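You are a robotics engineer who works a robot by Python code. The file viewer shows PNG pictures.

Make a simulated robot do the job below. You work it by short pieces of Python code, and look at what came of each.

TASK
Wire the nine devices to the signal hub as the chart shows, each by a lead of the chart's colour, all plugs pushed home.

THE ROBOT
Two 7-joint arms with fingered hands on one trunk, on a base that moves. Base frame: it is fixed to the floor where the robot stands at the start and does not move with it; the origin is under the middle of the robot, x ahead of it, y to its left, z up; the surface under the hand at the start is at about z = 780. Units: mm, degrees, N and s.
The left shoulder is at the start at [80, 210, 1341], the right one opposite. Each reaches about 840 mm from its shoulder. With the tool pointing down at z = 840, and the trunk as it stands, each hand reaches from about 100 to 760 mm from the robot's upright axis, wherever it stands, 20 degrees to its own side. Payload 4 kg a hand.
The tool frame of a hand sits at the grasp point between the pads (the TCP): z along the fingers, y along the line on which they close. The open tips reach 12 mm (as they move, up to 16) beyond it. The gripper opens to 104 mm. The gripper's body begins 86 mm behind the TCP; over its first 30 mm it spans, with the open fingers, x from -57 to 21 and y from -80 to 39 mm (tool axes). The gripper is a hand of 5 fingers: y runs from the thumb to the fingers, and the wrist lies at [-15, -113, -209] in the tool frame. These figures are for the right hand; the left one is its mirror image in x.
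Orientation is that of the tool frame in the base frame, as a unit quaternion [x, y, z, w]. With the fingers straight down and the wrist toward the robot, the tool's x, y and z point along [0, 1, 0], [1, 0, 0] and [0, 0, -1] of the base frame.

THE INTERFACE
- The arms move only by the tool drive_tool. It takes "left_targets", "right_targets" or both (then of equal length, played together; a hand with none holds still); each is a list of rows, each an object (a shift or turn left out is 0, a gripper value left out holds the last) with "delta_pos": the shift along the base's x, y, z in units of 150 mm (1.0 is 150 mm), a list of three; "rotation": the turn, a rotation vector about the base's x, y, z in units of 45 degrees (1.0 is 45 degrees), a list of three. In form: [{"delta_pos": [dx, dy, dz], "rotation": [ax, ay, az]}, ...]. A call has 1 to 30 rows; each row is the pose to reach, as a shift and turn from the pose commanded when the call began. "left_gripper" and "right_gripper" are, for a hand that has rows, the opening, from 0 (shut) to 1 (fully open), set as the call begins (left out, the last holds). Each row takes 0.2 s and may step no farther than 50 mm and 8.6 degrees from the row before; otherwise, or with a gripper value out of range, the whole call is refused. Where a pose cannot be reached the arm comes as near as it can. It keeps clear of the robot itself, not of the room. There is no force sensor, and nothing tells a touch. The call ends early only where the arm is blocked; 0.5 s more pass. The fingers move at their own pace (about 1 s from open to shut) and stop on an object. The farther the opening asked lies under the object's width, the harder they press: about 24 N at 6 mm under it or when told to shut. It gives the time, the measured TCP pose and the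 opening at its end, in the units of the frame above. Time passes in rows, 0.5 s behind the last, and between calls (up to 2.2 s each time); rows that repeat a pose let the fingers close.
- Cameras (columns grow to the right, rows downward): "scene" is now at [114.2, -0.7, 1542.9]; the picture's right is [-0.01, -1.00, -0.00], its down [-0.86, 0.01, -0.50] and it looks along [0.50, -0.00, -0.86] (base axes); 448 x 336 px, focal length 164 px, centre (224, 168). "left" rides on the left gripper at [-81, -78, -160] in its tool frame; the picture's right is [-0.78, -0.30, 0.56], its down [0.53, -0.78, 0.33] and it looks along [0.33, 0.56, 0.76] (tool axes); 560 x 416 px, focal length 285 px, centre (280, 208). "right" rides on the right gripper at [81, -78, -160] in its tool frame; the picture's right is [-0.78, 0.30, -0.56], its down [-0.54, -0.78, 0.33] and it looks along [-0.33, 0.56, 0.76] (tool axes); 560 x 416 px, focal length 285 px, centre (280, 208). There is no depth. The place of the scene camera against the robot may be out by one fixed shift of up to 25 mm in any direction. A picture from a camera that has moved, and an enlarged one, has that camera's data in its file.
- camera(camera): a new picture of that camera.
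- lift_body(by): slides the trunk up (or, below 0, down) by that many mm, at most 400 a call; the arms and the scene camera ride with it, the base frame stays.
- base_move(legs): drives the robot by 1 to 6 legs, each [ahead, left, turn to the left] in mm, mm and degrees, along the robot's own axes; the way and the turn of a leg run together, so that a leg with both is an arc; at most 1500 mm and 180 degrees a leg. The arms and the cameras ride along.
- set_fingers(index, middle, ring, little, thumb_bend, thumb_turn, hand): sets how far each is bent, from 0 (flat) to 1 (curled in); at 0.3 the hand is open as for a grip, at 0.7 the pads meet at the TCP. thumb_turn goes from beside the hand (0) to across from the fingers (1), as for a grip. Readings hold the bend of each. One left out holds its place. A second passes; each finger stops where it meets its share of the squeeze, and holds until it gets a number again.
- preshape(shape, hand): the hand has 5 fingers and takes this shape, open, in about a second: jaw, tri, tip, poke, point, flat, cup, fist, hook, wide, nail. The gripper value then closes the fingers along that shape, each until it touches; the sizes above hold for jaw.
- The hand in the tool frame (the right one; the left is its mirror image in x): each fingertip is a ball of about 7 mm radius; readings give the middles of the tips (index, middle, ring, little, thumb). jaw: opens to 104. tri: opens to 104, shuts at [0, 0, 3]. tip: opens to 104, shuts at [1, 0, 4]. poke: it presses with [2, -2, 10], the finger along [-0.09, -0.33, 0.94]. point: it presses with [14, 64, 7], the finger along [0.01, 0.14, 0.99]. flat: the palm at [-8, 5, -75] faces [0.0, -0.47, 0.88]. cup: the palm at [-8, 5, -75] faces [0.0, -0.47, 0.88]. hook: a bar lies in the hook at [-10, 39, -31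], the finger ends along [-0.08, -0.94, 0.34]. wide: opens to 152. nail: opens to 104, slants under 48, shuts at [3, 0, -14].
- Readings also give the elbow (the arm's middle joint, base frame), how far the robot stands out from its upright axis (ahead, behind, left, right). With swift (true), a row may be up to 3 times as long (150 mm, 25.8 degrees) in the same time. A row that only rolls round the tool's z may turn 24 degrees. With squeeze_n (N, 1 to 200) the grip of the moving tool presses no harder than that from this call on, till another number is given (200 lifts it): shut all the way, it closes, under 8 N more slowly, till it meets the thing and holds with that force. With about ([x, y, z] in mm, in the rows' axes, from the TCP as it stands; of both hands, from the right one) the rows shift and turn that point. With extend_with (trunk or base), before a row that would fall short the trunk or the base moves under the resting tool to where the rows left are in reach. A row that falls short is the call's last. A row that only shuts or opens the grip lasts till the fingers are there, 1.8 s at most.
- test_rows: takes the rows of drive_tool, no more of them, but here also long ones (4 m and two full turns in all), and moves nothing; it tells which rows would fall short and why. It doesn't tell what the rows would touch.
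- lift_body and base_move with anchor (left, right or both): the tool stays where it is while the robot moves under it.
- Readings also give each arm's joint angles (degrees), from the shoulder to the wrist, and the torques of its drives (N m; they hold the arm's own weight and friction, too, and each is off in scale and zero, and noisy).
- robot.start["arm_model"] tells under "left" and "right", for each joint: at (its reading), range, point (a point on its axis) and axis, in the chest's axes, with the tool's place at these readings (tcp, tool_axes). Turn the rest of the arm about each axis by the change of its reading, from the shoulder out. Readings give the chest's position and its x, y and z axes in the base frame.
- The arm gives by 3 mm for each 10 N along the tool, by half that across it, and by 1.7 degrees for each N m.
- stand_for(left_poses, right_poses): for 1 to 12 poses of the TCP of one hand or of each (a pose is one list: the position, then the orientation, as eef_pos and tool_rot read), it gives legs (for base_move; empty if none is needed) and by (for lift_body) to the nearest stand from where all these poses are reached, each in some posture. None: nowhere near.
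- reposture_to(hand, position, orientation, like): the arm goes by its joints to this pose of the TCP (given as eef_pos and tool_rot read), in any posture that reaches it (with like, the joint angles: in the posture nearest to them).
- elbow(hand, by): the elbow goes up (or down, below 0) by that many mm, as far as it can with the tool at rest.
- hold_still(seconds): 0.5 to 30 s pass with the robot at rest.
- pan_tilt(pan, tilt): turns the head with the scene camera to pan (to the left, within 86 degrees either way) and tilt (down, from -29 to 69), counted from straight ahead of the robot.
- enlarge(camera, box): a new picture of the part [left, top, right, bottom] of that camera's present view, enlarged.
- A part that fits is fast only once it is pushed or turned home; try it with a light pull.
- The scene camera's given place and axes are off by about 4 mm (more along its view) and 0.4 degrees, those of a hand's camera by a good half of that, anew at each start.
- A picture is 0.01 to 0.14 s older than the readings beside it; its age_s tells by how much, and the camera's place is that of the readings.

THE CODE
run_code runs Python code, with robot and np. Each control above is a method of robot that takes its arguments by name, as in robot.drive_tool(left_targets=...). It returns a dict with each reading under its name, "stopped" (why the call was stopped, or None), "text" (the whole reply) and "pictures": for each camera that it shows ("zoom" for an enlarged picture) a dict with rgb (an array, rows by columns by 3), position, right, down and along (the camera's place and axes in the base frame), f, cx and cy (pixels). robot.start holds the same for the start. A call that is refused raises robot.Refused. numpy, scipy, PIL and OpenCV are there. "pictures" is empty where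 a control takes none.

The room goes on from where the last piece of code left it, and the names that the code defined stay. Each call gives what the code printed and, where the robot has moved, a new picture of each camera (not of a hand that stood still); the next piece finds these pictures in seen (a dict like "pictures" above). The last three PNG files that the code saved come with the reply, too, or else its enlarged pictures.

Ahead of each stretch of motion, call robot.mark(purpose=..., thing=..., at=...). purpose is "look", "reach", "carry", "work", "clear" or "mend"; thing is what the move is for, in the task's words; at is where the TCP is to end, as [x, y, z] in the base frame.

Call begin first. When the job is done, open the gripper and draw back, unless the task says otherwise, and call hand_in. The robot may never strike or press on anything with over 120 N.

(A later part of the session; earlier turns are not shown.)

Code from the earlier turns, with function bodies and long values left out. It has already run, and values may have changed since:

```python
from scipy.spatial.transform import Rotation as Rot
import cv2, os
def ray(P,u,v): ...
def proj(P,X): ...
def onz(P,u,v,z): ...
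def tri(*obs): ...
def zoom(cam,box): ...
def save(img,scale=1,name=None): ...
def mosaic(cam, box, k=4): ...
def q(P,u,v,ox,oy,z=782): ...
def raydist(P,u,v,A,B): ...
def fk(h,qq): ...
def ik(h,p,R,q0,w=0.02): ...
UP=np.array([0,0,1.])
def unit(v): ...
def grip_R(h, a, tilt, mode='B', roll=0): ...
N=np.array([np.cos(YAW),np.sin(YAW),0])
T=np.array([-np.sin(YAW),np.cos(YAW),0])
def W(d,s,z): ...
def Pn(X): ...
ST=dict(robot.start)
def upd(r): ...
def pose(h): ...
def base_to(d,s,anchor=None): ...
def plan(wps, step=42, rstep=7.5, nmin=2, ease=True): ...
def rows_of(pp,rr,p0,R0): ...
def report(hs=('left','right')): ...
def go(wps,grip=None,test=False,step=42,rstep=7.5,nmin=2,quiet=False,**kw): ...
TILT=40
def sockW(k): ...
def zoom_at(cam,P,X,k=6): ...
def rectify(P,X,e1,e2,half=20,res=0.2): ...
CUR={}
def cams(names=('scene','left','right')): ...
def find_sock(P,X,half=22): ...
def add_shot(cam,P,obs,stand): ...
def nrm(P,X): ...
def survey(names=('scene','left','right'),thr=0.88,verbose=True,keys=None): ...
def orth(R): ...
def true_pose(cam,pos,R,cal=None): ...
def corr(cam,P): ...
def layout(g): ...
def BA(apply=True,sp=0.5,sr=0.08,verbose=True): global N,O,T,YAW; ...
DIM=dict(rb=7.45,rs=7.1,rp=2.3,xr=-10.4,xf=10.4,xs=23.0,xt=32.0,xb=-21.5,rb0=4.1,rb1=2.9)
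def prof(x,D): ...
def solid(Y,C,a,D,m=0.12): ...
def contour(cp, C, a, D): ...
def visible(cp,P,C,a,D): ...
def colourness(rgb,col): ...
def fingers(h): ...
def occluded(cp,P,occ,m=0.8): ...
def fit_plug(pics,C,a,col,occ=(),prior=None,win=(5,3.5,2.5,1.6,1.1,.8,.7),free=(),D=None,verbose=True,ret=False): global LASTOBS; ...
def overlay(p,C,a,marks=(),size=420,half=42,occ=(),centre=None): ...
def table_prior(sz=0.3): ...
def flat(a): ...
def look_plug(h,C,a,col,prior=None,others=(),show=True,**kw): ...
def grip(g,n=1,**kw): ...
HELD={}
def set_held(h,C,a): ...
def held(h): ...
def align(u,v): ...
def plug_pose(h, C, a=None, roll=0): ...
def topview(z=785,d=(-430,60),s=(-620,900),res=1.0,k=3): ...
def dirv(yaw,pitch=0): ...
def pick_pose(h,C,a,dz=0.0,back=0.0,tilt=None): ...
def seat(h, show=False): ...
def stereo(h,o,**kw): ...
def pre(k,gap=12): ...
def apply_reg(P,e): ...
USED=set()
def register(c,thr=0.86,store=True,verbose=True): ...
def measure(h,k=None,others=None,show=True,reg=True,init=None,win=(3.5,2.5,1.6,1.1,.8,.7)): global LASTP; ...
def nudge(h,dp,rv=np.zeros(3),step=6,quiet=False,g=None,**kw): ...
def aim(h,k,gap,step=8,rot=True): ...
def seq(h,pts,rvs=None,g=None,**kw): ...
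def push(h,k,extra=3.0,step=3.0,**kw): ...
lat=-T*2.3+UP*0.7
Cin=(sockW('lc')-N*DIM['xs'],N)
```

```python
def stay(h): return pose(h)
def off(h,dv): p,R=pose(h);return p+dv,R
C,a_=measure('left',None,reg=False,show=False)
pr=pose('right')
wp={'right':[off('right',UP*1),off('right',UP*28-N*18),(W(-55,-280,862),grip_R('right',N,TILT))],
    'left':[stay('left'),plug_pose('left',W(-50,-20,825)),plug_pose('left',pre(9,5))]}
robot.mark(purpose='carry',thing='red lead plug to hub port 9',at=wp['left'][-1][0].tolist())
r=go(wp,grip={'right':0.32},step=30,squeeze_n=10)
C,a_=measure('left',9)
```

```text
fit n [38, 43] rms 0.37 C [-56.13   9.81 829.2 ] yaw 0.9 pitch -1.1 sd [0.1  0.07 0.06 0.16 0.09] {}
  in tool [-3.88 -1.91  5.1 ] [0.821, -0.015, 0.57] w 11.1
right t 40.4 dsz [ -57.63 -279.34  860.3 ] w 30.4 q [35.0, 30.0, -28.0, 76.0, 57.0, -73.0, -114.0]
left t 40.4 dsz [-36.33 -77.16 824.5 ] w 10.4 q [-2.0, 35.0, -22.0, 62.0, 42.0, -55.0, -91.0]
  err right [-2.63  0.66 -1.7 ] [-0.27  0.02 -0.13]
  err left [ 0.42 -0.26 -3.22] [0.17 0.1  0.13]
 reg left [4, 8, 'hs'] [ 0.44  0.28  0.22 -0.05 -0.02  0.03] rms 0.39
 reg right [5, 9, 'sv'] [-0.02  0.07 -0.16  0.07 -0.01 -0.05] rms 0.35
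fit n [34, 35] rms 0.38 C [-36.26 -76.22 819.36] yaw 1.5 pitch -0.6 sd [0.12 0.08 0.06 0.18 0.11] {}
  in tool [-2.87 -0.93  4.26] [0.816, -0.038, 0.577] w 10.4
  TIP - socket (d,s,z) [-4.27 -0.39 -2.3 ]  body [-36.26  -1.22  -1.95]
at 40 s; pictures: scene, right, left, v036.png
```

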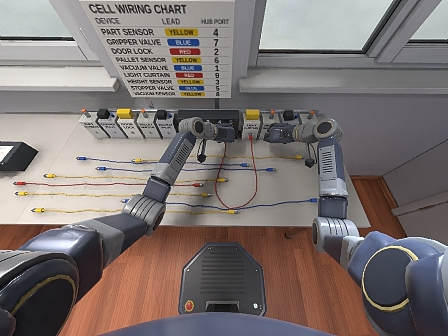

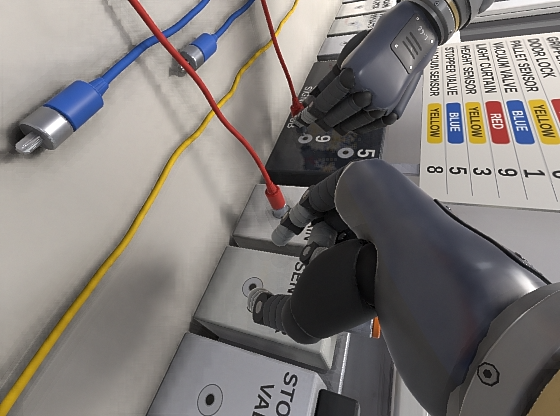

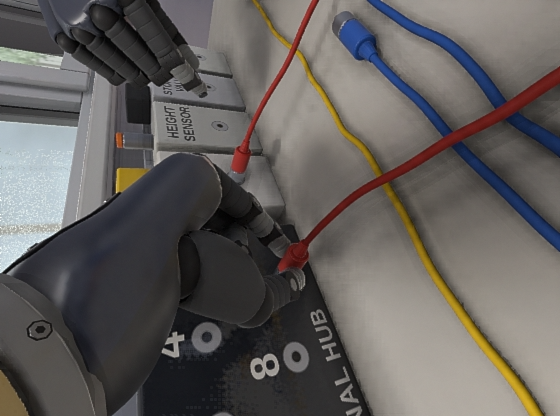

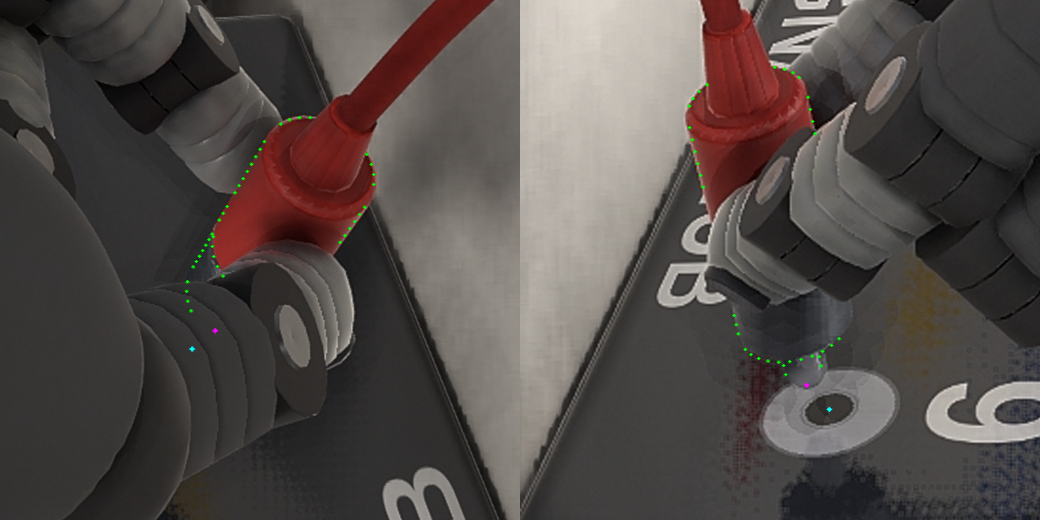

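```python
def push(h,k,extra=7.0,step=3.0,comp=2.0,sq=18):
    C,a=held(h);p,R=pose(h);Q=align(a,N);rv=Rot.from_matrix(Q).as_rotvec();tip=C+a*DIM['xt']
    e=sockW(k)+Q@(p-tip)-p;gap=e@N;lat=e-N*gap;depth=gap+(DIM['xt']-DIM['xs'])+extra
    out=T*(1 if h=='left' else -1)
    n=int(np.ceil(depth/step));xs=depth*np.arange(1,n+1)/n
    pts=[lat+N*max(0,min(gap-3,8))*0]+[lat+N*x+out*comp*np.clip((x-gap-5)/(depth-gap-5),0,1) for x in xs]
    return seq(h,pts,[rv]*len(pts),g=0,squeeze_n=sq)
robot.mark(purpose='work',thing='red lead plug into hub port 9',at=(sockW(9)-N*24+UP*4).tolist())
r=push('left',9)
USED.add(9)
C,a_=measure('left',9,init=(sockW(9)-N*(DIM['xs']+1),N),win=(5,3.5,2.5,1.6,1.1,.8,.7))
```

```text
left t 42.5 asked [20.68  3.22  1.95] moved [16.02  0.38  5.  ] w 7.2 tq [1.36, 10.49, 1.62, 5.51, -0.66, 1.81, -0.07] [-1.8, 4.5, 2.3] [-1.9, -4.9, 0.2]
 reg left [8, 'hs'] [ 1.2   0.29  1.72 -0.01 -0.15  0.08] rms 1.24
 reg right [5, 6, 'vv', 'sv'] [-0.16 -0.92 -0.23  0.03  0.05 -0.03] rms 0.57
fit n [36, 53] rms 0.41 C [-26.39 -75.53 816.4 ] yaw 1.3 pitch 8.9 sd [0.1  0.06 0.06 0.13 0.12] {}
  in tool [-12.54  -1.04   7.19] [0.895, -0.06, 0.441] w 7.2
  TIP - socket (d,s,z) [5.22 0.17 0.02]  body [-26.39  -0.53  -4.91]
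at 43 s; pictures: scene, left, v037.png
```

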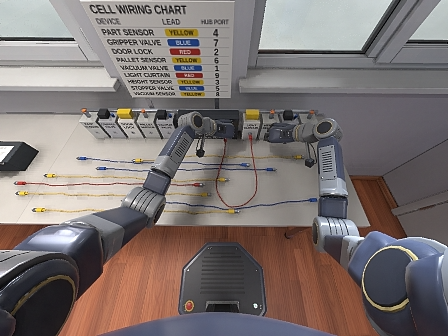

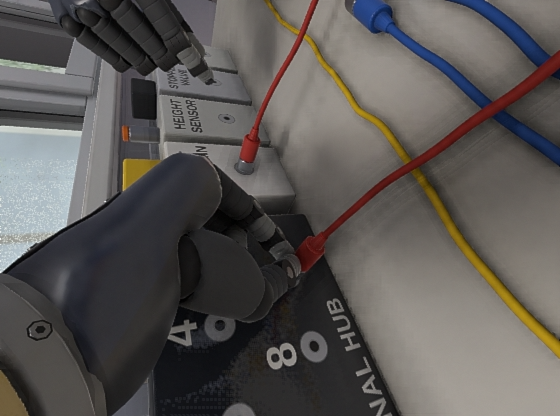

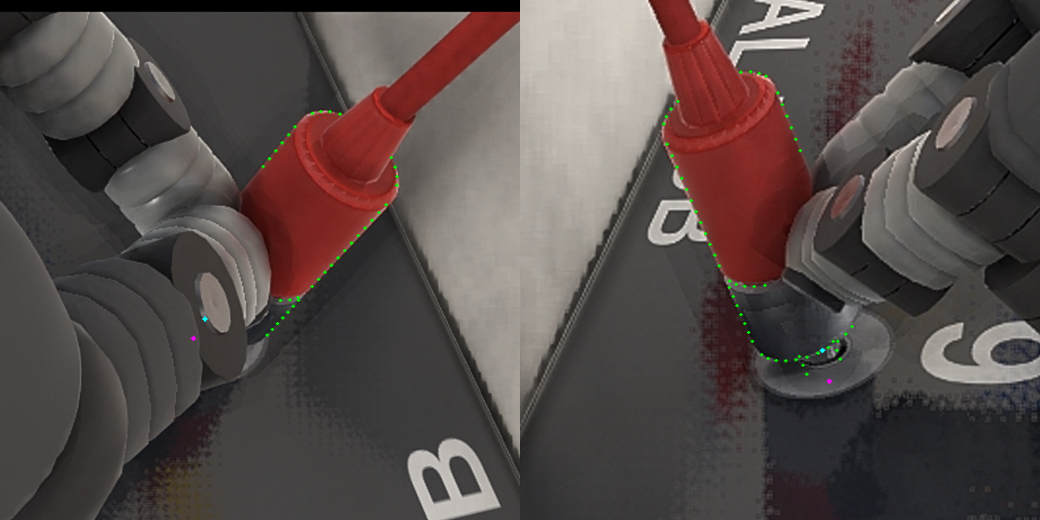

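```python
Ch,ah=held('left')
robot.mark(purpose='mend',thing='red lead plug in hub port 9',at=(sockW(9)-N*46).tolist())
r=seq('left',[-N*4+UP*1,-N*8+UP*1,-N*16-T*1,-N*25-T*2.5-UP*1],g=0.25,squeeze_n=10)
C,a_=measure('left',9,init=(Ch,ah),win=(5,3.5,2.5,1.6,1.1,.8,.7))
```

```text
left t 43.9 asked [-25.   -2.5  -1. ] moved [-21.29   0.35  -2.5 ] w 25.1 tq [-0.83, 9.84, 0.73, 8.62, 0.29, 0.42, 0.28] [0.3, 18.6, 3.7] [-0.1, -21.5, 3.4]
 reg left [4, 8, 'hs', 'vs'] [ 1.51 -0.16  0.33  0.05 -0.08  0.06] rms 0.81
 reg right [5, 'sv'] [ 0.45  0.51  0.36  0.03 -0.06  0.03] rms 0.47
fit n [46, 42] rms 0.46 C [-27.15 -75.23 818.73] yaw -0.9 pitch 4.3 sd [0.1  0.08 0.09 0.16 0.13] {}
  in tool [ 7.   -1.71 15.05] [0.858, -0.022, 0.513] w 25.1
  TIP - socket (d,s,z) [ 4.75 -0.73 -0.16]  body [-27.15  -0.23  -2.58]
at 44 s; pictures: scene, left, v038.png
```

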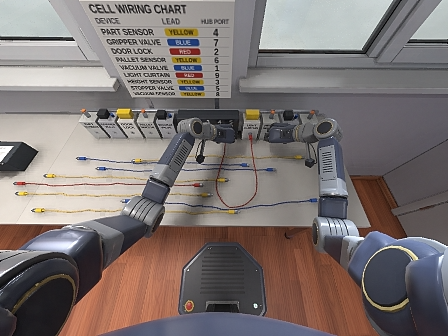

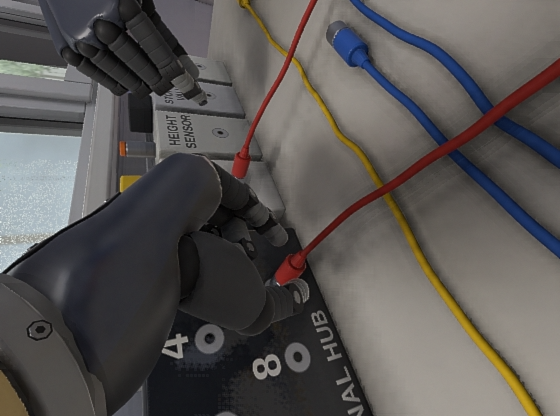

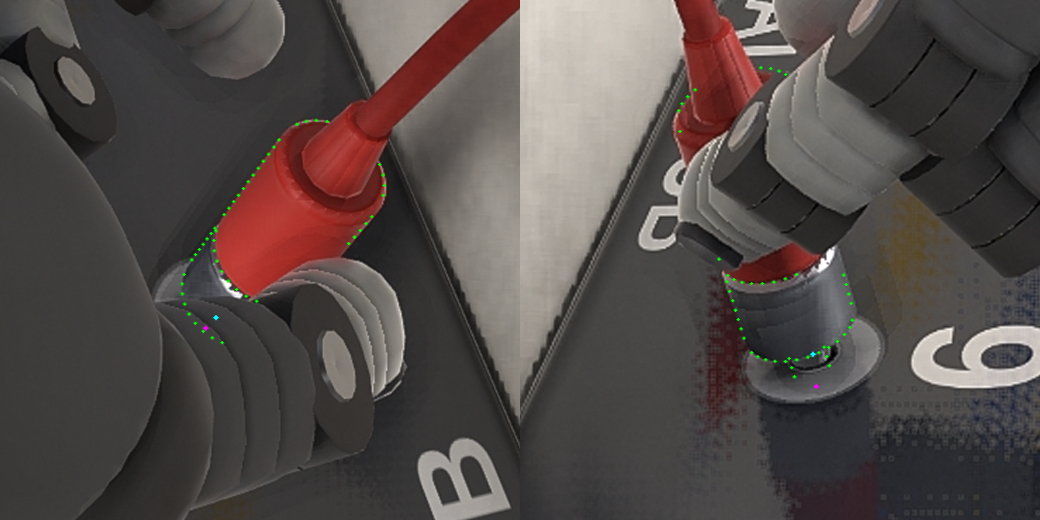

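```python
PINCH=np.array([0,-1.0,3.8])
def pinch_pt(h): p,R=pose(h);return p+R@PINCH
Ch,ah=held('left')
dv=Ch-ah*19-UP*0.7-pinch_pt('left')
r=seq('left',[dv*0.5,dv])
r=grip({'left':0},squeeze_n=10)
C,a_=measure('left',9,init=(Ch,ah),win=(5,3.5,2.5,1.6,1.1,.8,.7))
print(ST['left_fingertips'],Pn(pinch_pt('left'))-Pn(C-a_*19))
```

```text
left t 44.7 asked [-6.73  0.57 -7.3 ] moved [-6.71  0.92 -7.6 ] w 25.1 tq [-0.62, 9.21, 0.51, 8.69, 0.33, 0.59, 0.2] [0.3, 18.6, 3.7] [-0.1, -21.5, 3.4]
left t 46.0 dsz [-48.33 -76.03 819.1 ] w 0.0 q [-1.0, 33.0, -22.0, 64.0, 43.0, -55.0, -93.0]
 reg left [4, 8, 'hs', 'sv', 'vs'] [ 0.37  0.31  0.52 -0.03 -0.07  0.05] rms 0.42
 reg right [5, 'sv'] [ 0.45  0.49  0.49  0.03 -0.07  0.04] rms 0.52
fit n [8, 61] rms 0.39 C [-26.85 -74.02 818.77] yaw -0.5 pitch 4.3 sd [0.18 0.12 0.09 0.29 0.17] {}
  in tool [17.26 -2.8  12.64] [0.857, -0.028, 0.514] w 0.0
  TIP - socket (d,s,z) [ 5.05  0.68 -0.12]  body [-26.85   0.98  -2.54]
[[-1.8, 5.3, 5.1], [9.6, -4.7, -49.2], [24.9, -7.0, -57.1], [35.2, -8.6, -64.0], [0.4, -11.3, 2.6]] [-0.3  -1.25 -1.33]
at 46 s; pictures: scene, left, v039.png
```

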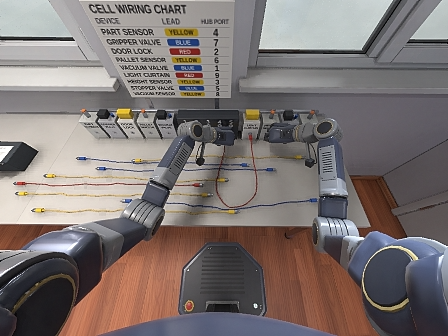

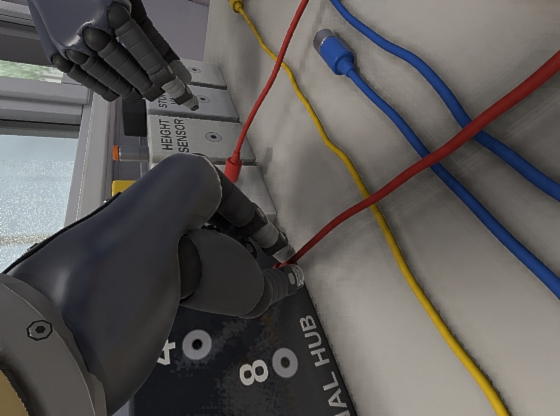

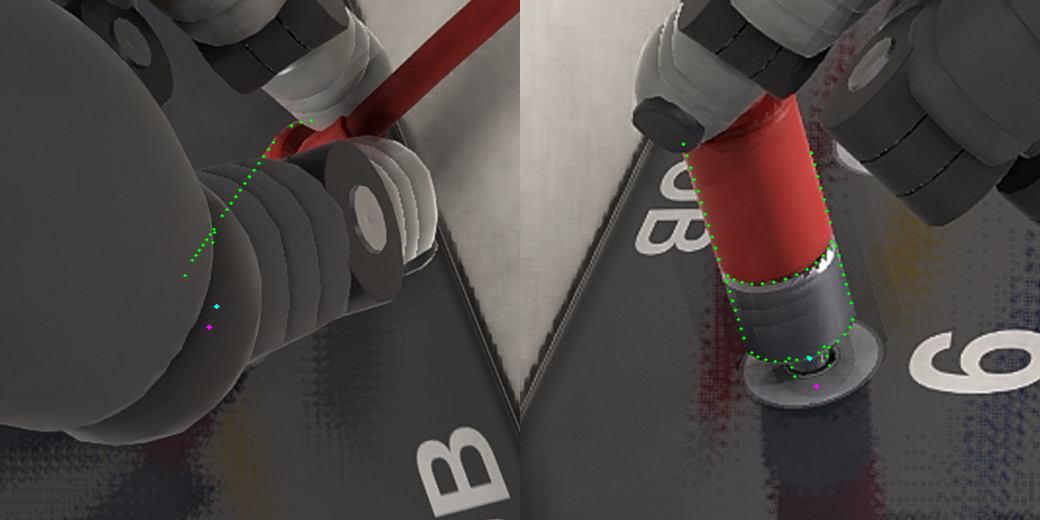

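```python
robot.mark(purpose='work',thing='red lead plug into hub port 9',at=(sockW(9)-N*42+UP*3).tolist())
lat=UP*3.8
r=seq('left',[lat,lat+N*3+T*.3,lat+N*6+T*1,lat+N*9+T*1.6,lat+N*11.5+T*2.2])
Cin=(sockW(9)-N*DIM['xs'],N)
C,a_=measure('left',9,init=(Cin[0]-N*1.5,N),win=(5,3.5,2.5,1.6,1.1,.8,.7))
```

```text
left t 47.5 asked [11.5  2.2  3.8] moved [5.2  0.37 1.  ] w 0.0 tq [0.95, 13.91, 2.94, 9.46, -0.29, 3.34, -0.28] [-3.0, 1.3, 3.4] [-0.5, -14.5, 3.4]
 reg left [4, 8, 'hs', 'sv', 'vs'] [ 0.58 -0.14 -0.56  0.01  0.03  0.06] rms 0.49
 reg right [5, 'sv'] [ 0.79 -0.12 -0.43  0.    0.03 -0.11] rms 0.62
fit n [6, 60] rms 0.37 C [-23.3  -72.07 819.94] yaw -6.1 pitch 2.5 sd [0.17 0.13 0.08 0.29 0.17] {}
  in tool [16.12 -4.36 11.27] [0.847, 0.067, 0.527] w 0.0
  TIP - socket (d,s,z) [ 8.48 -0.48  0.04]  body [-23.3    2.93  -1.38]
at 48 s; pictures: scene, left, v040.png
```

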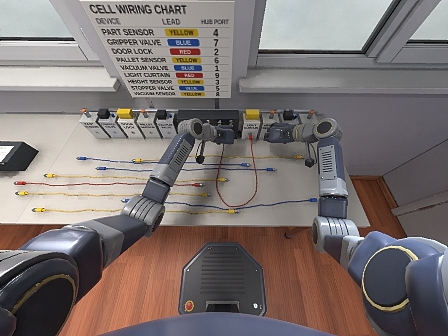

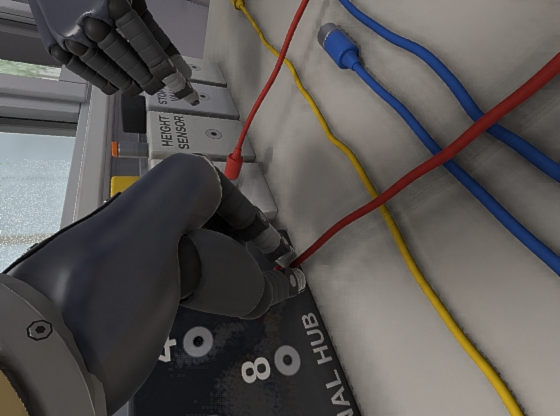

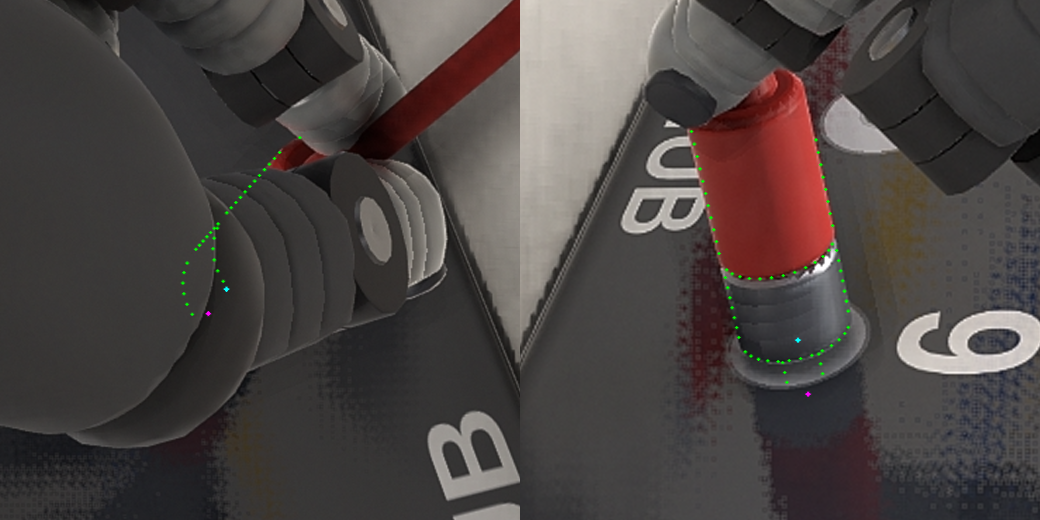

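```python
r=seq('left',[-T*2.5+UP*1,-T*5+UP*2+N*1])
C,a_=measure('left',9,init=(Cin[0]-N*0.5,N),win=(5,3.5,2.5,1.6,1.1,.8,.7))
```

```text
left t 48.2 asked [ 1. -5.  2.] moved [ 0.68 -3.84  2.9 ] w 0.0 tq [0.58, 14.28, 2.37, 9.82, -0.15, 3.54, -0.25] [-3.2, 1.8, 4.1] [-1.0, -13.1, 4.0]
 reg left [4, 8, 'hs', 'sv', 'vs'] [ 0.18 -0.07  0.47  0.03 -0.03 -0.09] rms 0.53
 reg right [5, 'sv'] [ 0.72 -0.23 -0.41 -0.    0.03 -0.13] rms 0.63
fit n [8, 61] rms 0.40 C [-22.62 -74.91 821.43] yaw -1.2 pitch -0.3 sd [0.16 0.12 0.09 0.22 0.15] {}
  in tool [15.3  -5.35 12.42] [0.821, -0.018, 0.57] w 0.0
  TIP - socket (d,s,z) [ 9.37 -0.57 -0.06]  body [-22.62   0.09   0.12]
at 48 s; pictures: scene, left, v041.png
```

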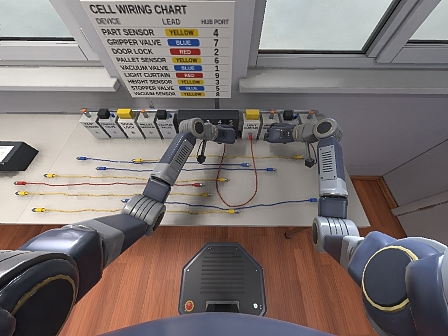

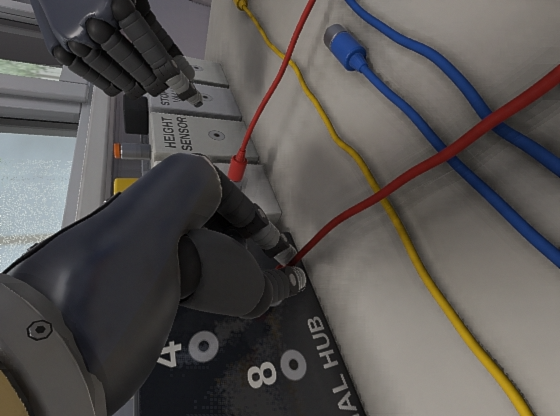

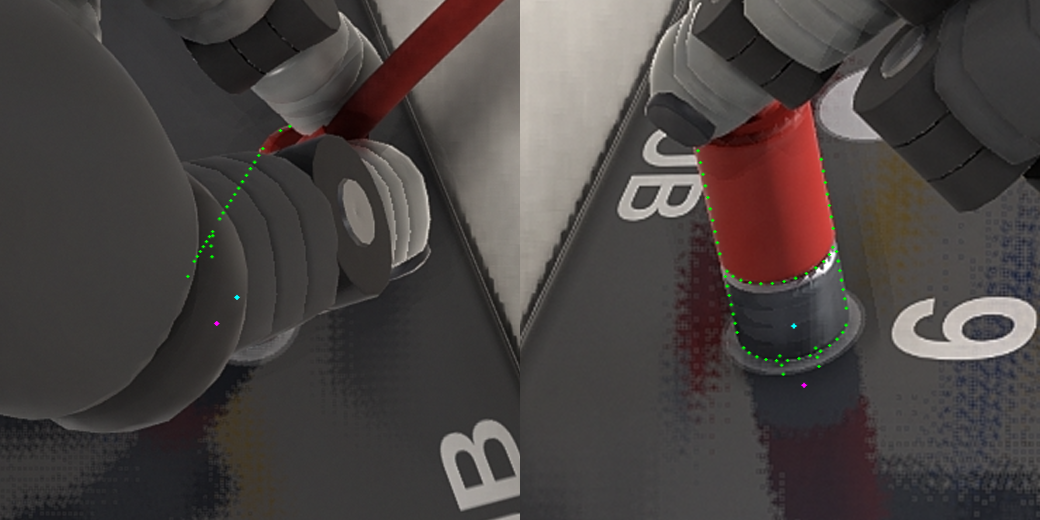

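```python
r=seq('left',[-N*4-UP*.7,-N*8-UP*1.5+T*0.5,-N*11.5-UP*1.5+T*0.5],g=0,squeeze_n=5)
C,a_=measure('left',9,init=Cin)
save(topview())
```

```text
left t 49.3 asked [-11.5   0.5  -1.5] moved [-3.53  1.29  0.1 ] w 0.0 tq [-0.92, 8.25, -0.03, 8.89, 0.55, -0.04, 0.34] [-2.5, 4.0, 3.8] [0.5, -12.1, 3.4]
 reg left [4, 8, 'hs', 'sv', 'vs'] [ 0.77  0.3   0.58 -0.05 -0.06 -0.01] rms 0.56
 reg right [5, 'sv'] [-0.39  0.43 -0.7   0.06  0.08  0.04] rms 0.61
fit n [7, 63] rms 0.38 C [-22.8  -75.01 821.79] yaw -2.7 pitch 0.3 sd [0.15 0.12 0.09 0.23 0.14] {}
  in tool [18.08 -4.02 14.36] [0.82, 0.011, 0.572] w 0.0
  TIP - socket (d,s,z) [ 9.17 -1.5   0.64]  body [-22.8   -0.01   0.48]
at 49 s; pictures: scene, v042.png, v043.png
```

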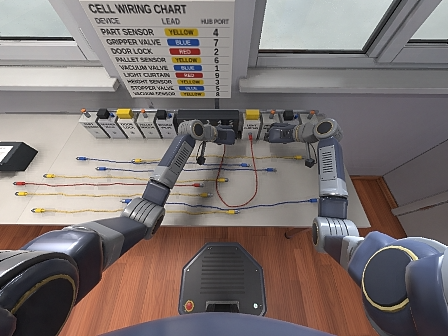

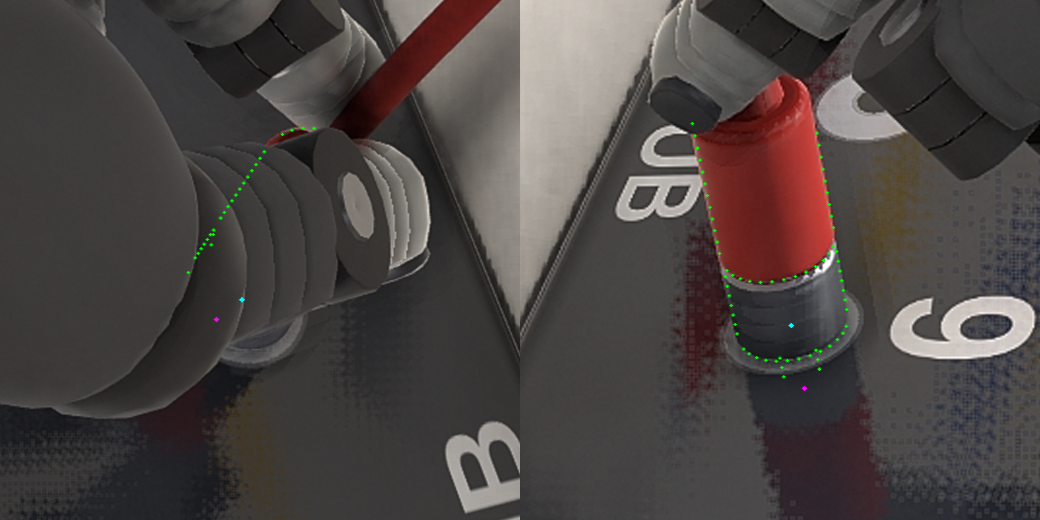

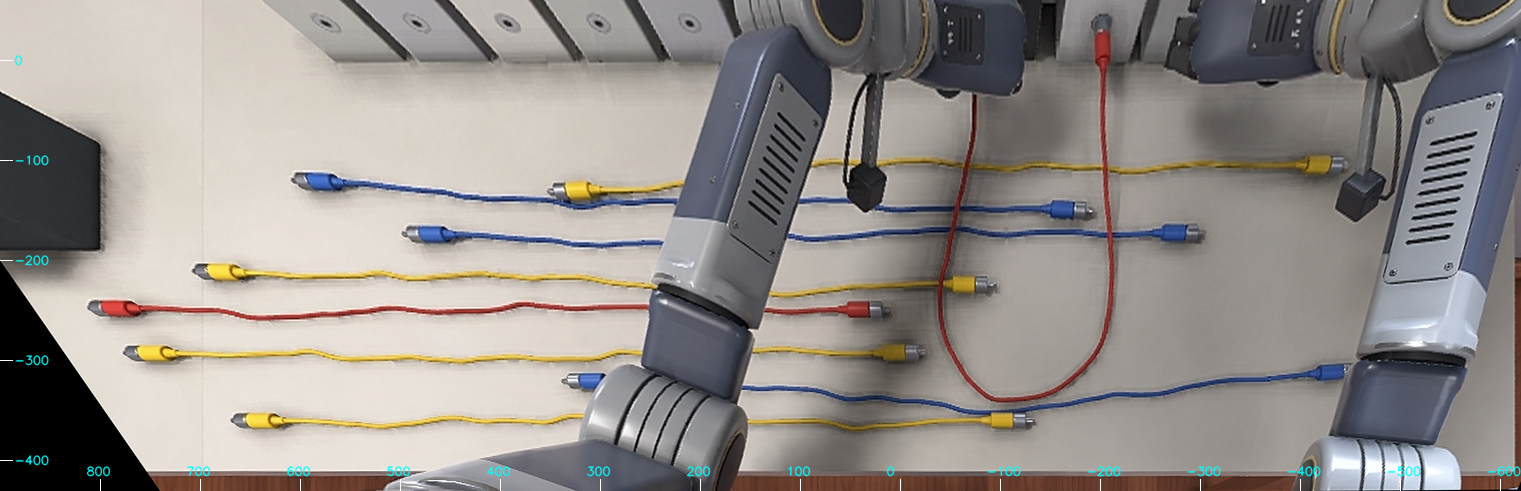

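```python
COL='yellow';ZP0=788.6
def scene_plug(d,s,yaw,col=None,z=None,show=True):
    cams(['scene']);C=W(d,s,z or ZP0);z_=corr('scene',zoom_at('scene',CUR['scene'],C,6))
    C,a=fit_plug([z_],C,dirv(yaw),col or COL,prior=(lambda C,a:[(C[2]-(z or ZP0))/0.3,a[2]/0.01]),win=(7,5,3.5,2.5,1.6,1.1,.8))
    return C,a,overlay(z_,C,a,size=320,half=45)
Cl,al,t1=scene_plug(-130,323,90);Cr,ar,t2=scene_plug(-103,-418,-90);save(np.hstack([t1,t2]))
PL={'left':(Cl,al),'right':(Cr,ar)}
pl,Rl=pick_pose('left',Cl,al);pr,Rr=pick_pose('right',Cr,ar)
wp={'left':[off('left',UP*1),off('left',UP*35-N*12),(pl+UP*45,Rl)],'right':[stay('right'),off('right',UP*5-N*15-T*15),(pr+UP*45,Rr)]}
robot.mark(purpose='reach',thing='yellow lead',at=pl.tolist())
t=go(wp,test=True)
if 'every row' in t['text']:
    r=go(wp,grip={'left':0.32,'right':0.32})
    tiles=[]
    for h in PL:
        C,a_,tl=look_plug(h,*PL[h],COL,prior=table_prior(.5));PL[h]=(C,a_);tiles+=tl
    save(np.hstack(tiles),1.3)
```

```text
fit n [78] rms 0.31 C [-132.27  318.76  788.6 ] yaw 93.4 pitch -0.1 sd [0.26 0.22 0.3  0.27 0.19] {}
fit n [77] rms 0.32 C [-107.02 -414.54  788.59] yaw -91.2 pitch -0.2 sd [0.23 0.26 0.3  0.27 0.2 ] {}
17 rows: every row is in reach
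left fingertips at the last pose, as now bent (base frame): [[609.0, 224.0, 833.0], [600.0, 193.0, 888.0], [598.0, 201.0, 904.0], [597.0, 207.0, 916.0], [594.0, 228.0, 835.0]]
right fingertips at the last pose, as now bent (base frame): [[547.0, -507.0, 834.0], [524.0, -476.0, 879.0], [519.0, -482.0, 897.0], [517.0, -486.0, 908.0], [498.0, -497.0, 835.0]]
left t 53.7 dsz [-131.33  315.6   837.6 ] w 32.1 q [9.0, 14.0, -2.0, 89.0, -32.0, -61.0, -12.0]
right t 53.7 dsz [-106.22 -410.68  838.3 ] w 30.4 q [19.0, 18.0, -22.0, 86.0, -31.0, -65.0, -4.0]
  err left [-0.2  -0.79  1.09] [ 0.15 -0.12 -0.22]
  err right [-0.25  1.45  1.79] [0.08 0.05 0.14]
fit n [72] rms 0.48 C [-134.24  317.13  788.73] yaw 92.8 pitch -0.2 sd [0.33 0.57 0.4  0.14 0.15] {}
  in tool [-30.15  -2.92  38.49] axis [0.763, 0.006, 0.647] tips [ 0.5 23.3  3.9] [  0.1 -24.6   3.5]
fit n [69] rms 0.35 C [-106.9  -414.22  788.33] yaw -91.1 pitch -0.0 sd [0.16 0.59 0.39 0.14 0.15] {}
  in tool [29.23 -0.55 40.68] axis [-0.768, -0.001, 0.64] tips [ 0.3 23.9  4.9] [  0.  -23.6   2.9]
at 54 s; pictures: scene, right, left, v044.png, v045.png
```

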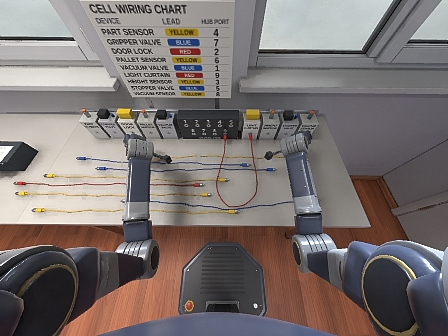

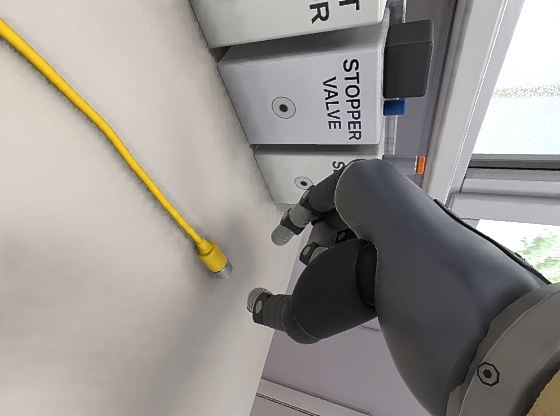

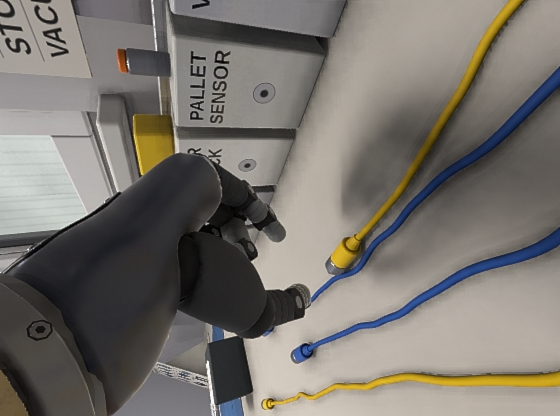

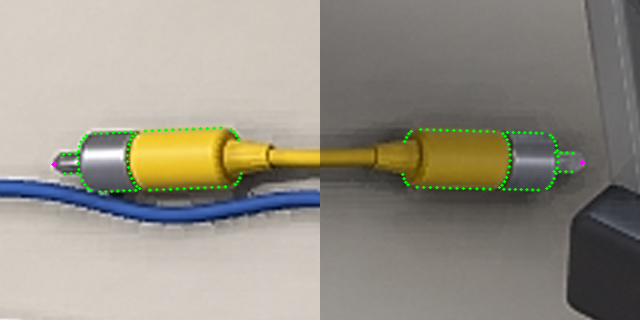

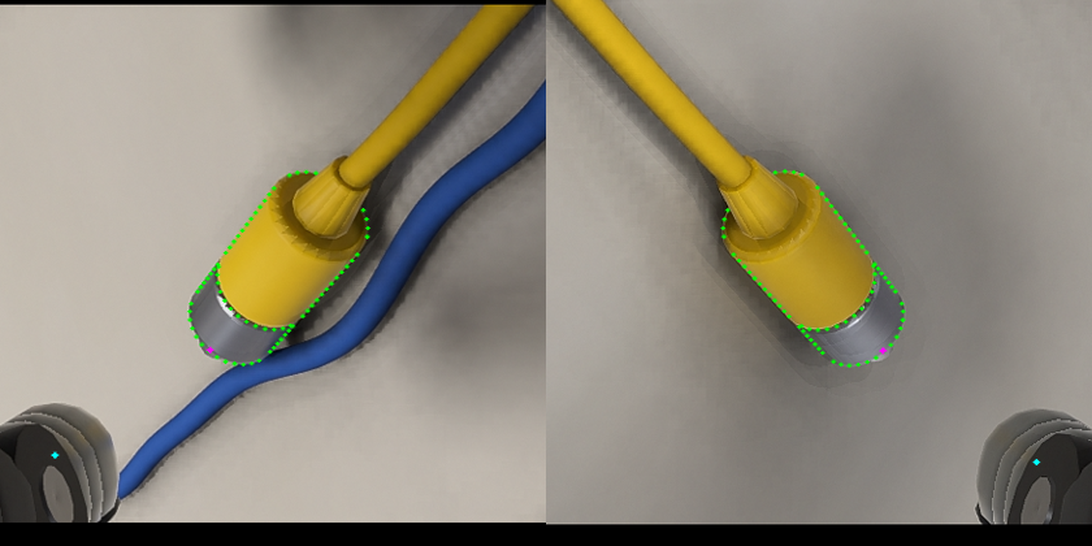

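```python
def descend(hs,dz=-1.0,back=0.0):
    wp={}
    for h in hs:
        C,a=PL[h];p,R=pick_pose(h,C,a,dz=dz,back=back);wp[h]=[(p+UP*12,R),(p,R)]
    r=go(wp,step=18);tiles=[]
    for h in hs:
        C,a_,tl=look_plug(h,*PL[h],COL,prior=(lambda C,a,z0=PL[h][0][2]:[(C[2]-z0)/2.0]));tiles+=tl
        print('  pinch - plug',Pn(pinch_pt(h))-Pn(C),' vs earlier',Pn(pinch_pt(h))-Pn(PL[h][0]));PL[h]=(C,a_)
    return tiles
tiles=descend(['right'],dz=-1.5)
r=grip({'right':0},squeeze_n=10)
C,a_,tl=look_plug('right',*PL['right'],COL,prior=table_prior(1));set_held('right',C,a_);print(ST['right_fingertips'])
save(np.hstack(tiles+tl),1.3)
```

```text
right t 54.9 dsz [-105.19 -412.15  790.6 ] w 30.5 q [19.0, 16.0, -22.0, 78.0, -35.0, -58.0, 2.0]
  err right [ 0.66 -0.35  0.86] [ 0.   -0.3  -0.43]
fit n [73] rms 0.44 C [-105.1  -414.59  787.81] yaw -91.3 pitch 0.2 sd [0.3  1.14 0.48 0.2  0.2 ] {}
  in tool [-0.08  0.14  3.71] axis [-0.769, 0.005, 0.639] tips [ 0.  23.7  4.2] [ -1.2 -23.9   2.2]
  pinch - plug [-1.14  0.04 -0.13]  vs earlier [ 0.65 -0.34 -0.65]
right t 55.6 dsz [-103.68 -412.83  792.8 ] w 11.4 q [19.0, 16.0, -22.0, 78.0, -36.0, -57.0, 2.0]
fit n [49] rms 0.42 C [-102.07 -415.09  787.55] yaw -90.1 pitch -0.3 sd [0.3  1.07 0.44 0.23 0.16] {}
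  in tool [1.7  1.6  5.46] axis [-0.762, 0.022, 0.647] tips [ 0.1 13.7  5.5] [ -0.3 -16.2   3.8]
[[0.1, 13.7, 5.5], [-8.0, -2.8, -46.9], [-25.3, -6.2, -56.2], [-35.6, -7.5, -62.0], [-0.3, -16.2, 3.8]]
at 56 s; pictures: scene, right, v046.png
```

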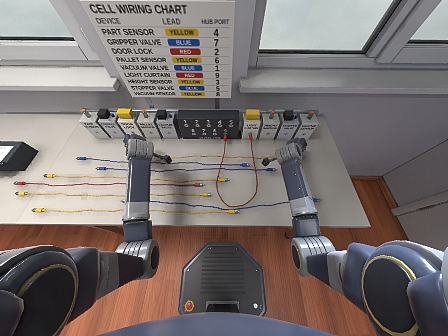

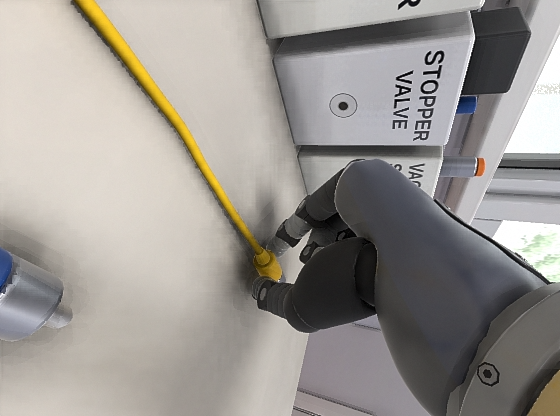

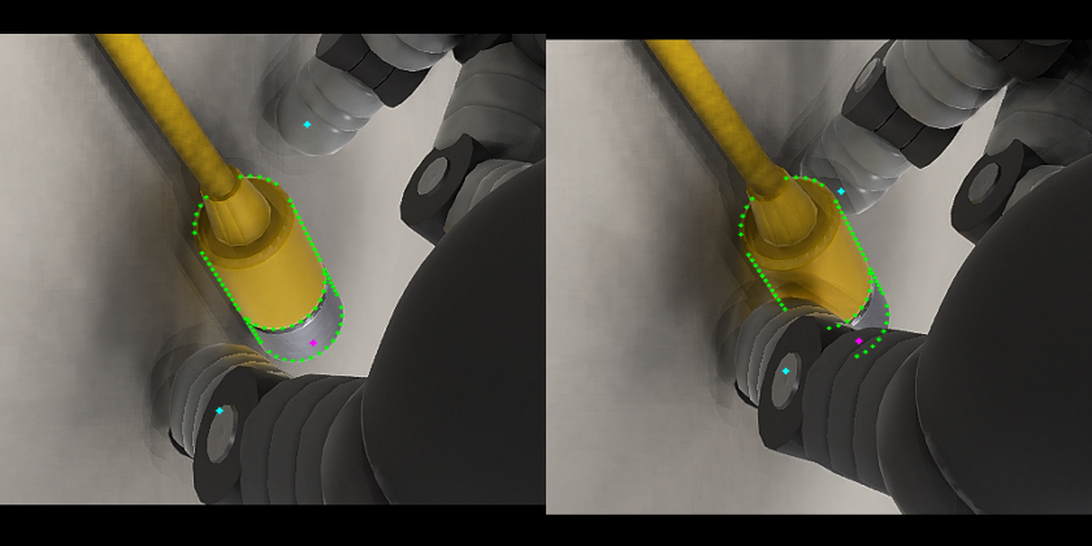

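```python
C,a_=held('right')
pl,Rl=pick_pose('left',W(-119,195,ZP0),dirv(96))
wp={'right':[plug_pose('right',C+UP*12-T*5,a_),plug_pose('right',W(-100,-540,812),a_)],'left':[stay('left'),(pl+UP*45,Rl)]}
robot.mark(purpose='carry',thing='yellow lead',at=wp['right'][-1][0].tolist())
r=go(wp,step=30,squeeze_n=10)
t=seat('right')
save(topview())
```

```text
right t 58.1 dsz [-103.08 -536.4   814.4 ] w 7.2 q [34.0, 22.0, -19.0, 75.0, -20.0, -50.0, -19.0]
left t 58.1 dsz [-117.37  193.32  837.3 ] w 32.1 q [-6.0, 19.0, -10.0, 83.0, -43.0, -76.0, 9.0]
  err right [-1.53  1.34 -2.87] [0.1  0.38 0.08]
  err left [0.38 0.65 0.79] [ 0.2  -0.09 -0.1 ]
right seat fwd -1.1 down 1.3 y -0.0 pitch -0.4 yaw 2.6 w 7.2 [1.6, 10.9, 4.5] [0.3, -13.9, 3.7]
at 58 s; pictures: scene, right, left, v047.png
```

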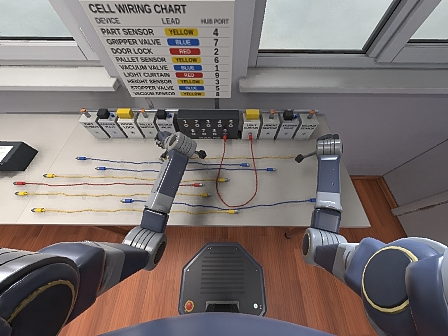

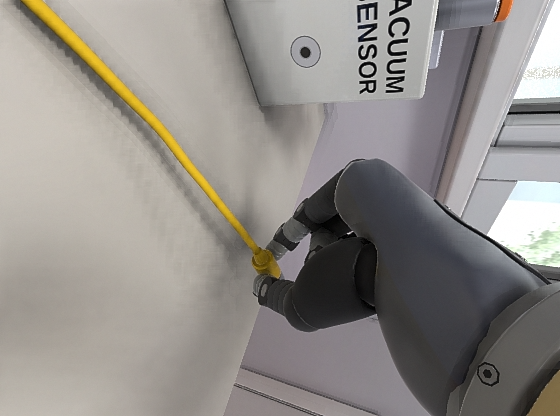

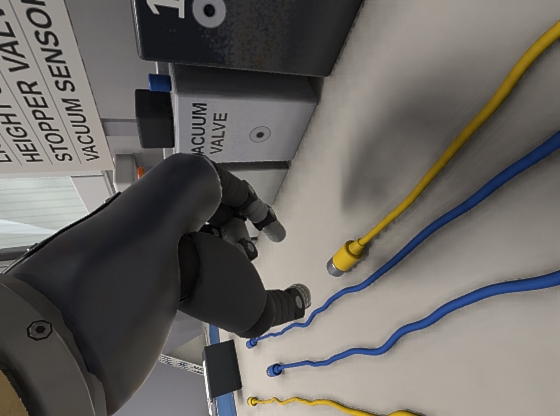

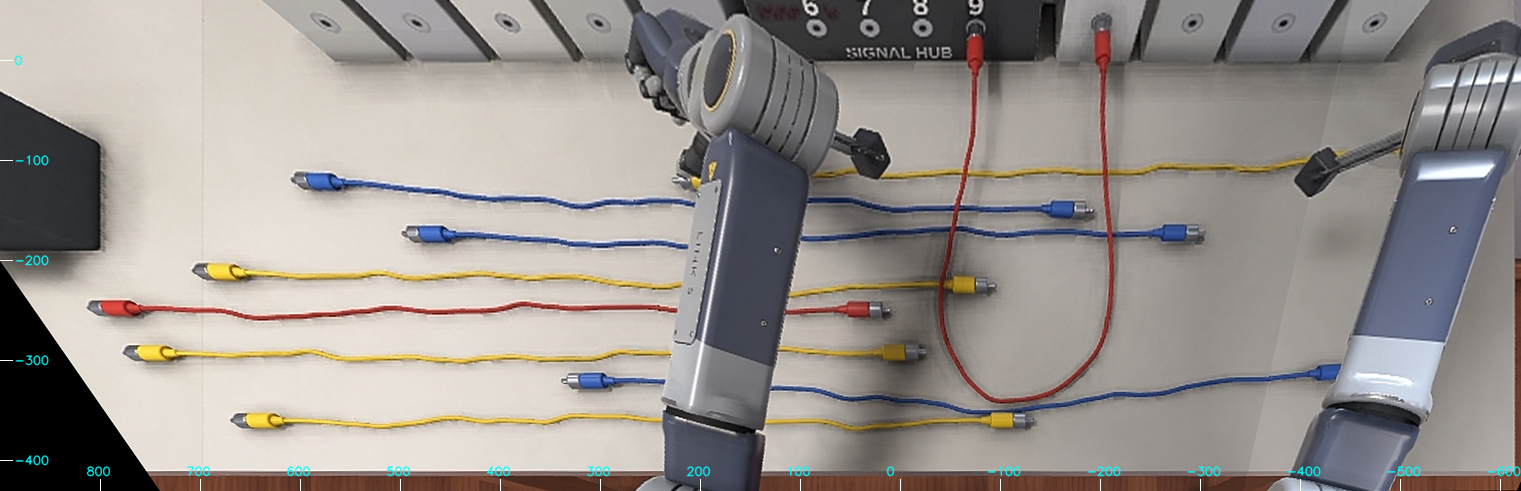

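```python
C,a_,tl=look_plug('left',W(-124,195,ZP0),dirv(100),COL,prior=table_prior(.5),win=(8,6,4,2.5,1.6,1.1,.8));PL['left']=(C,a_)
def local_top(cam,C,a,half=45,z=783.5):
    P=corr(cam,zoom_at(cam,CUR[cam],C,2.2));a=flat(a);b=np.cross(UP,a)
    im=rectify(P,np.r_[C[:2],z],-b,-a,half,0.2).copy();c=im.shape[0]//2
    for x in(-30,-20,-14,14,20,30): cv2.circle(im,(c+int(x*5),c),2,(0,255,255),-1)
    cv2.circle(im,(c,c),3,(255,0,255),-1);return im
t=local_top('left',C,a_)
save(np.hstack([cv2.resize(tl[0],t.shape[:2]),t]),1.3)
```

```text
fit n [72] rms 0.47 C [-121.95  194.48  788.5 ] yaw 91.6 pitch -0.3 sd [0.29 0.57 0.4  0.13 0.15] {}
  in tool [-30.25  -4.5   38.31] axis [0.758, 0.075, 0.648] tips [ 0.5 23.3  3.9] [  0.1 -24.6   3.5]
at 58 s; pictures: v048.png
```

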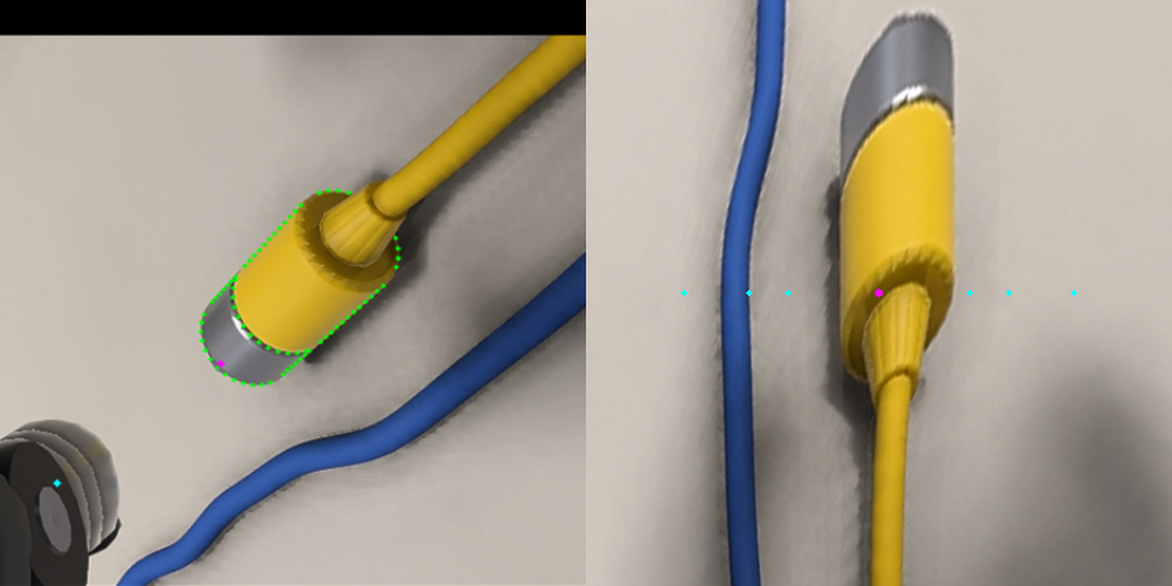

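```python
def descend(hs,dz=-1.0,back=0.0,side={},g=None):
    wp={}
    for h in hs:
        C,a=PL[h];p,R=pick_pose(h,C,a,dz=dz,back=back);p=p+R[:,1]*side.get(h,0);wp[h]=[(p+UP*14,R),(p,R)]
    r=go(wp,step=18,grip=g);tiles=[]
    for h in hs:
        C,a_,tl=look_plug(h,*PL[h],COL,prior=(lambda C,a,z0=PL[h][0][2]:[(C[2]-z0)/2.0]));tiles+=tl
        print('  pinch - plug',Pn(pinch_pt(h))-Pn(C),' vs earlier',Pn(pinch_pt(h))-Pn(PL[h][0]));PL[h]=(C,a_)
    return tiles
robot.mark(purpose='reach',thing='yellow lead',at=PL['left'][0].tolist())
tiles=descend(['left'],dz=-1.2,side={'left':2.0},g={'left':0.215})
save(np.hstack(tiles),1.3)
```

```text
left t 59.2 dsz [-120.45  191.65  790.6 ] w 23.3 q [-5.0, 15.0, -10.0, 78.0, -44.0, -67.0, 12.0]
  err left [-1.57 -0.49  0.37] [ 0.31 -0.01  0.48]
fit n [55] rms 0.39 C [-120.73  193.53  787.65] yaw 89.9 pitch -0.8 sd [0.68 1.08 0.52 0.25 0.23] {}
  in tool [-0.45 -0.21  3.47] axis [0.757, 0.038, 0.653] tips [-0.3 16.6  2.3] [  1.1 -17.5   2.5]
  pinch - plug [-0.81  0.53  0.04]  vs earlier [ 0.4  -0.43 -0.81]
at 59 s; pictures: scene, left, v049.png
```

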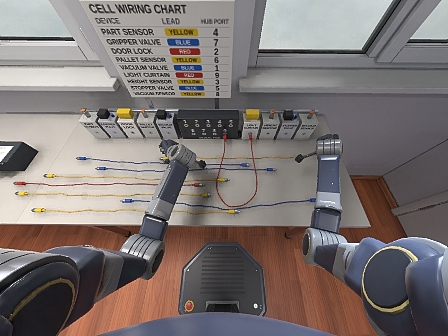

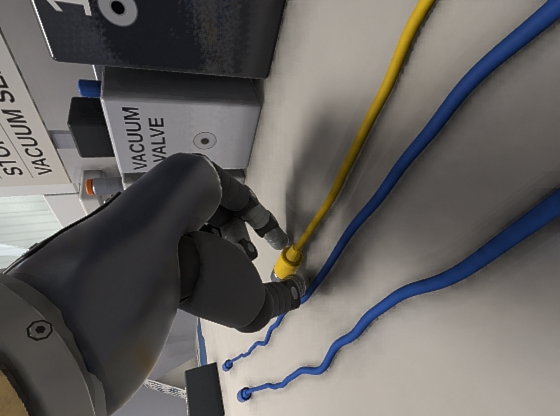

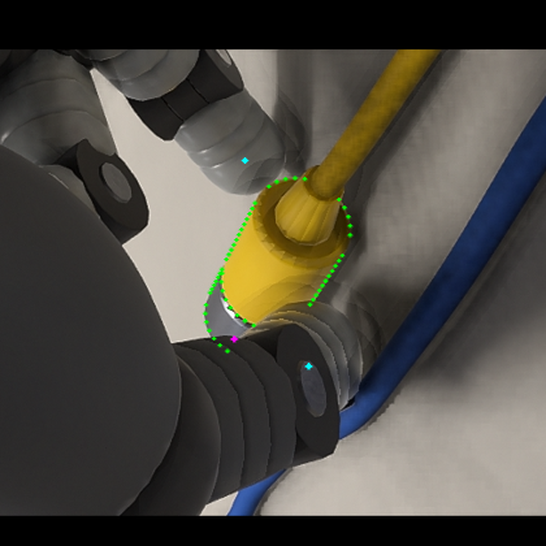

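```python
r=grip({'left':0},squeeze_n=10)
C,a_,tl=look_plug('left',*PL['left'],COL,prior=table_prior(1));set_held('left',C,a_)
HELD['right']=(np.array([1.8,-0.8,5.0]),unit([-0.775,0.02,0.632]));HELD['left']=(np.array([-1.8,-1.0,5.0]),HELD['left'][1])
Cl,al=held('left');Cr,ar=held('right')
wp={'left':[plug_pose('left',Cl+UP*25,al),plug_pose('left',W(-220,195,880),T),plug_pose('left',W(-365,195,950),dirv(75))],
    'right':[plug_pose('right',Cr+UP*5+T*3,ar),plug_pose('right',W(-215,-530,880),-T),plug_pose('right',W(-365,-520,950),dirv(-75))]}
robot.mark(purpose='carry',thing='yellow lead',at=wp['left'][-1][0].tolist())
t=go(wp,test=True)
if 'every row' in t['text']:
    r=go(wp,step=35)
    print(ST['left_fingertips'],ST['right_fingertips'])
```

```text
left t 59.9 dsz [-117.69  190.04  792.6 ] w 2.6 q [-5.0, 15.0, -10.0, 78.0, -44.0, -67.0, 12.0]
fit n [39] rms 0.31 C [-117.14  193.57  788.38] yaw 91.2 pitch -0.1 sd [0.7  1.   0.51 0.28 0.18] {}
  in tool [0.   0.65 5.49] axis [0.768, 0.012, 0.641] tips [-0.2 14.   6.3] [  0.2 -13.    4. ]
10 rows: left hand would fall short: row 9, 10 (row 9: the arm would meet the robot's body; short by 7.0 mm and 1.0 degrees; the last pose is in reach with the trunk moved by 50.0 mm; with extend_with the robot looks for a place from which the rows are in reach)
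left fingertips at the last pose, as now bent (base frame): [[370.0, 136.0, 947.0], [343.0, 118.0, 994.0], [343.0, 126.0, 1011.0], [344.0, 131.0, 1023.0], [344.0, 145.0, 949.0]]
right fingertips at the last pose, as now bent (base frame): [[261.0, -569.0, 951.0], [244.0, -539.0, 1004.0], [242.0, -548.0, 1020.0], [243.0, -553.0, 1033.0], [236.0, -571.0, 954.0]]
at 60 s; pictures: scene, left, 814_zoom.png
```

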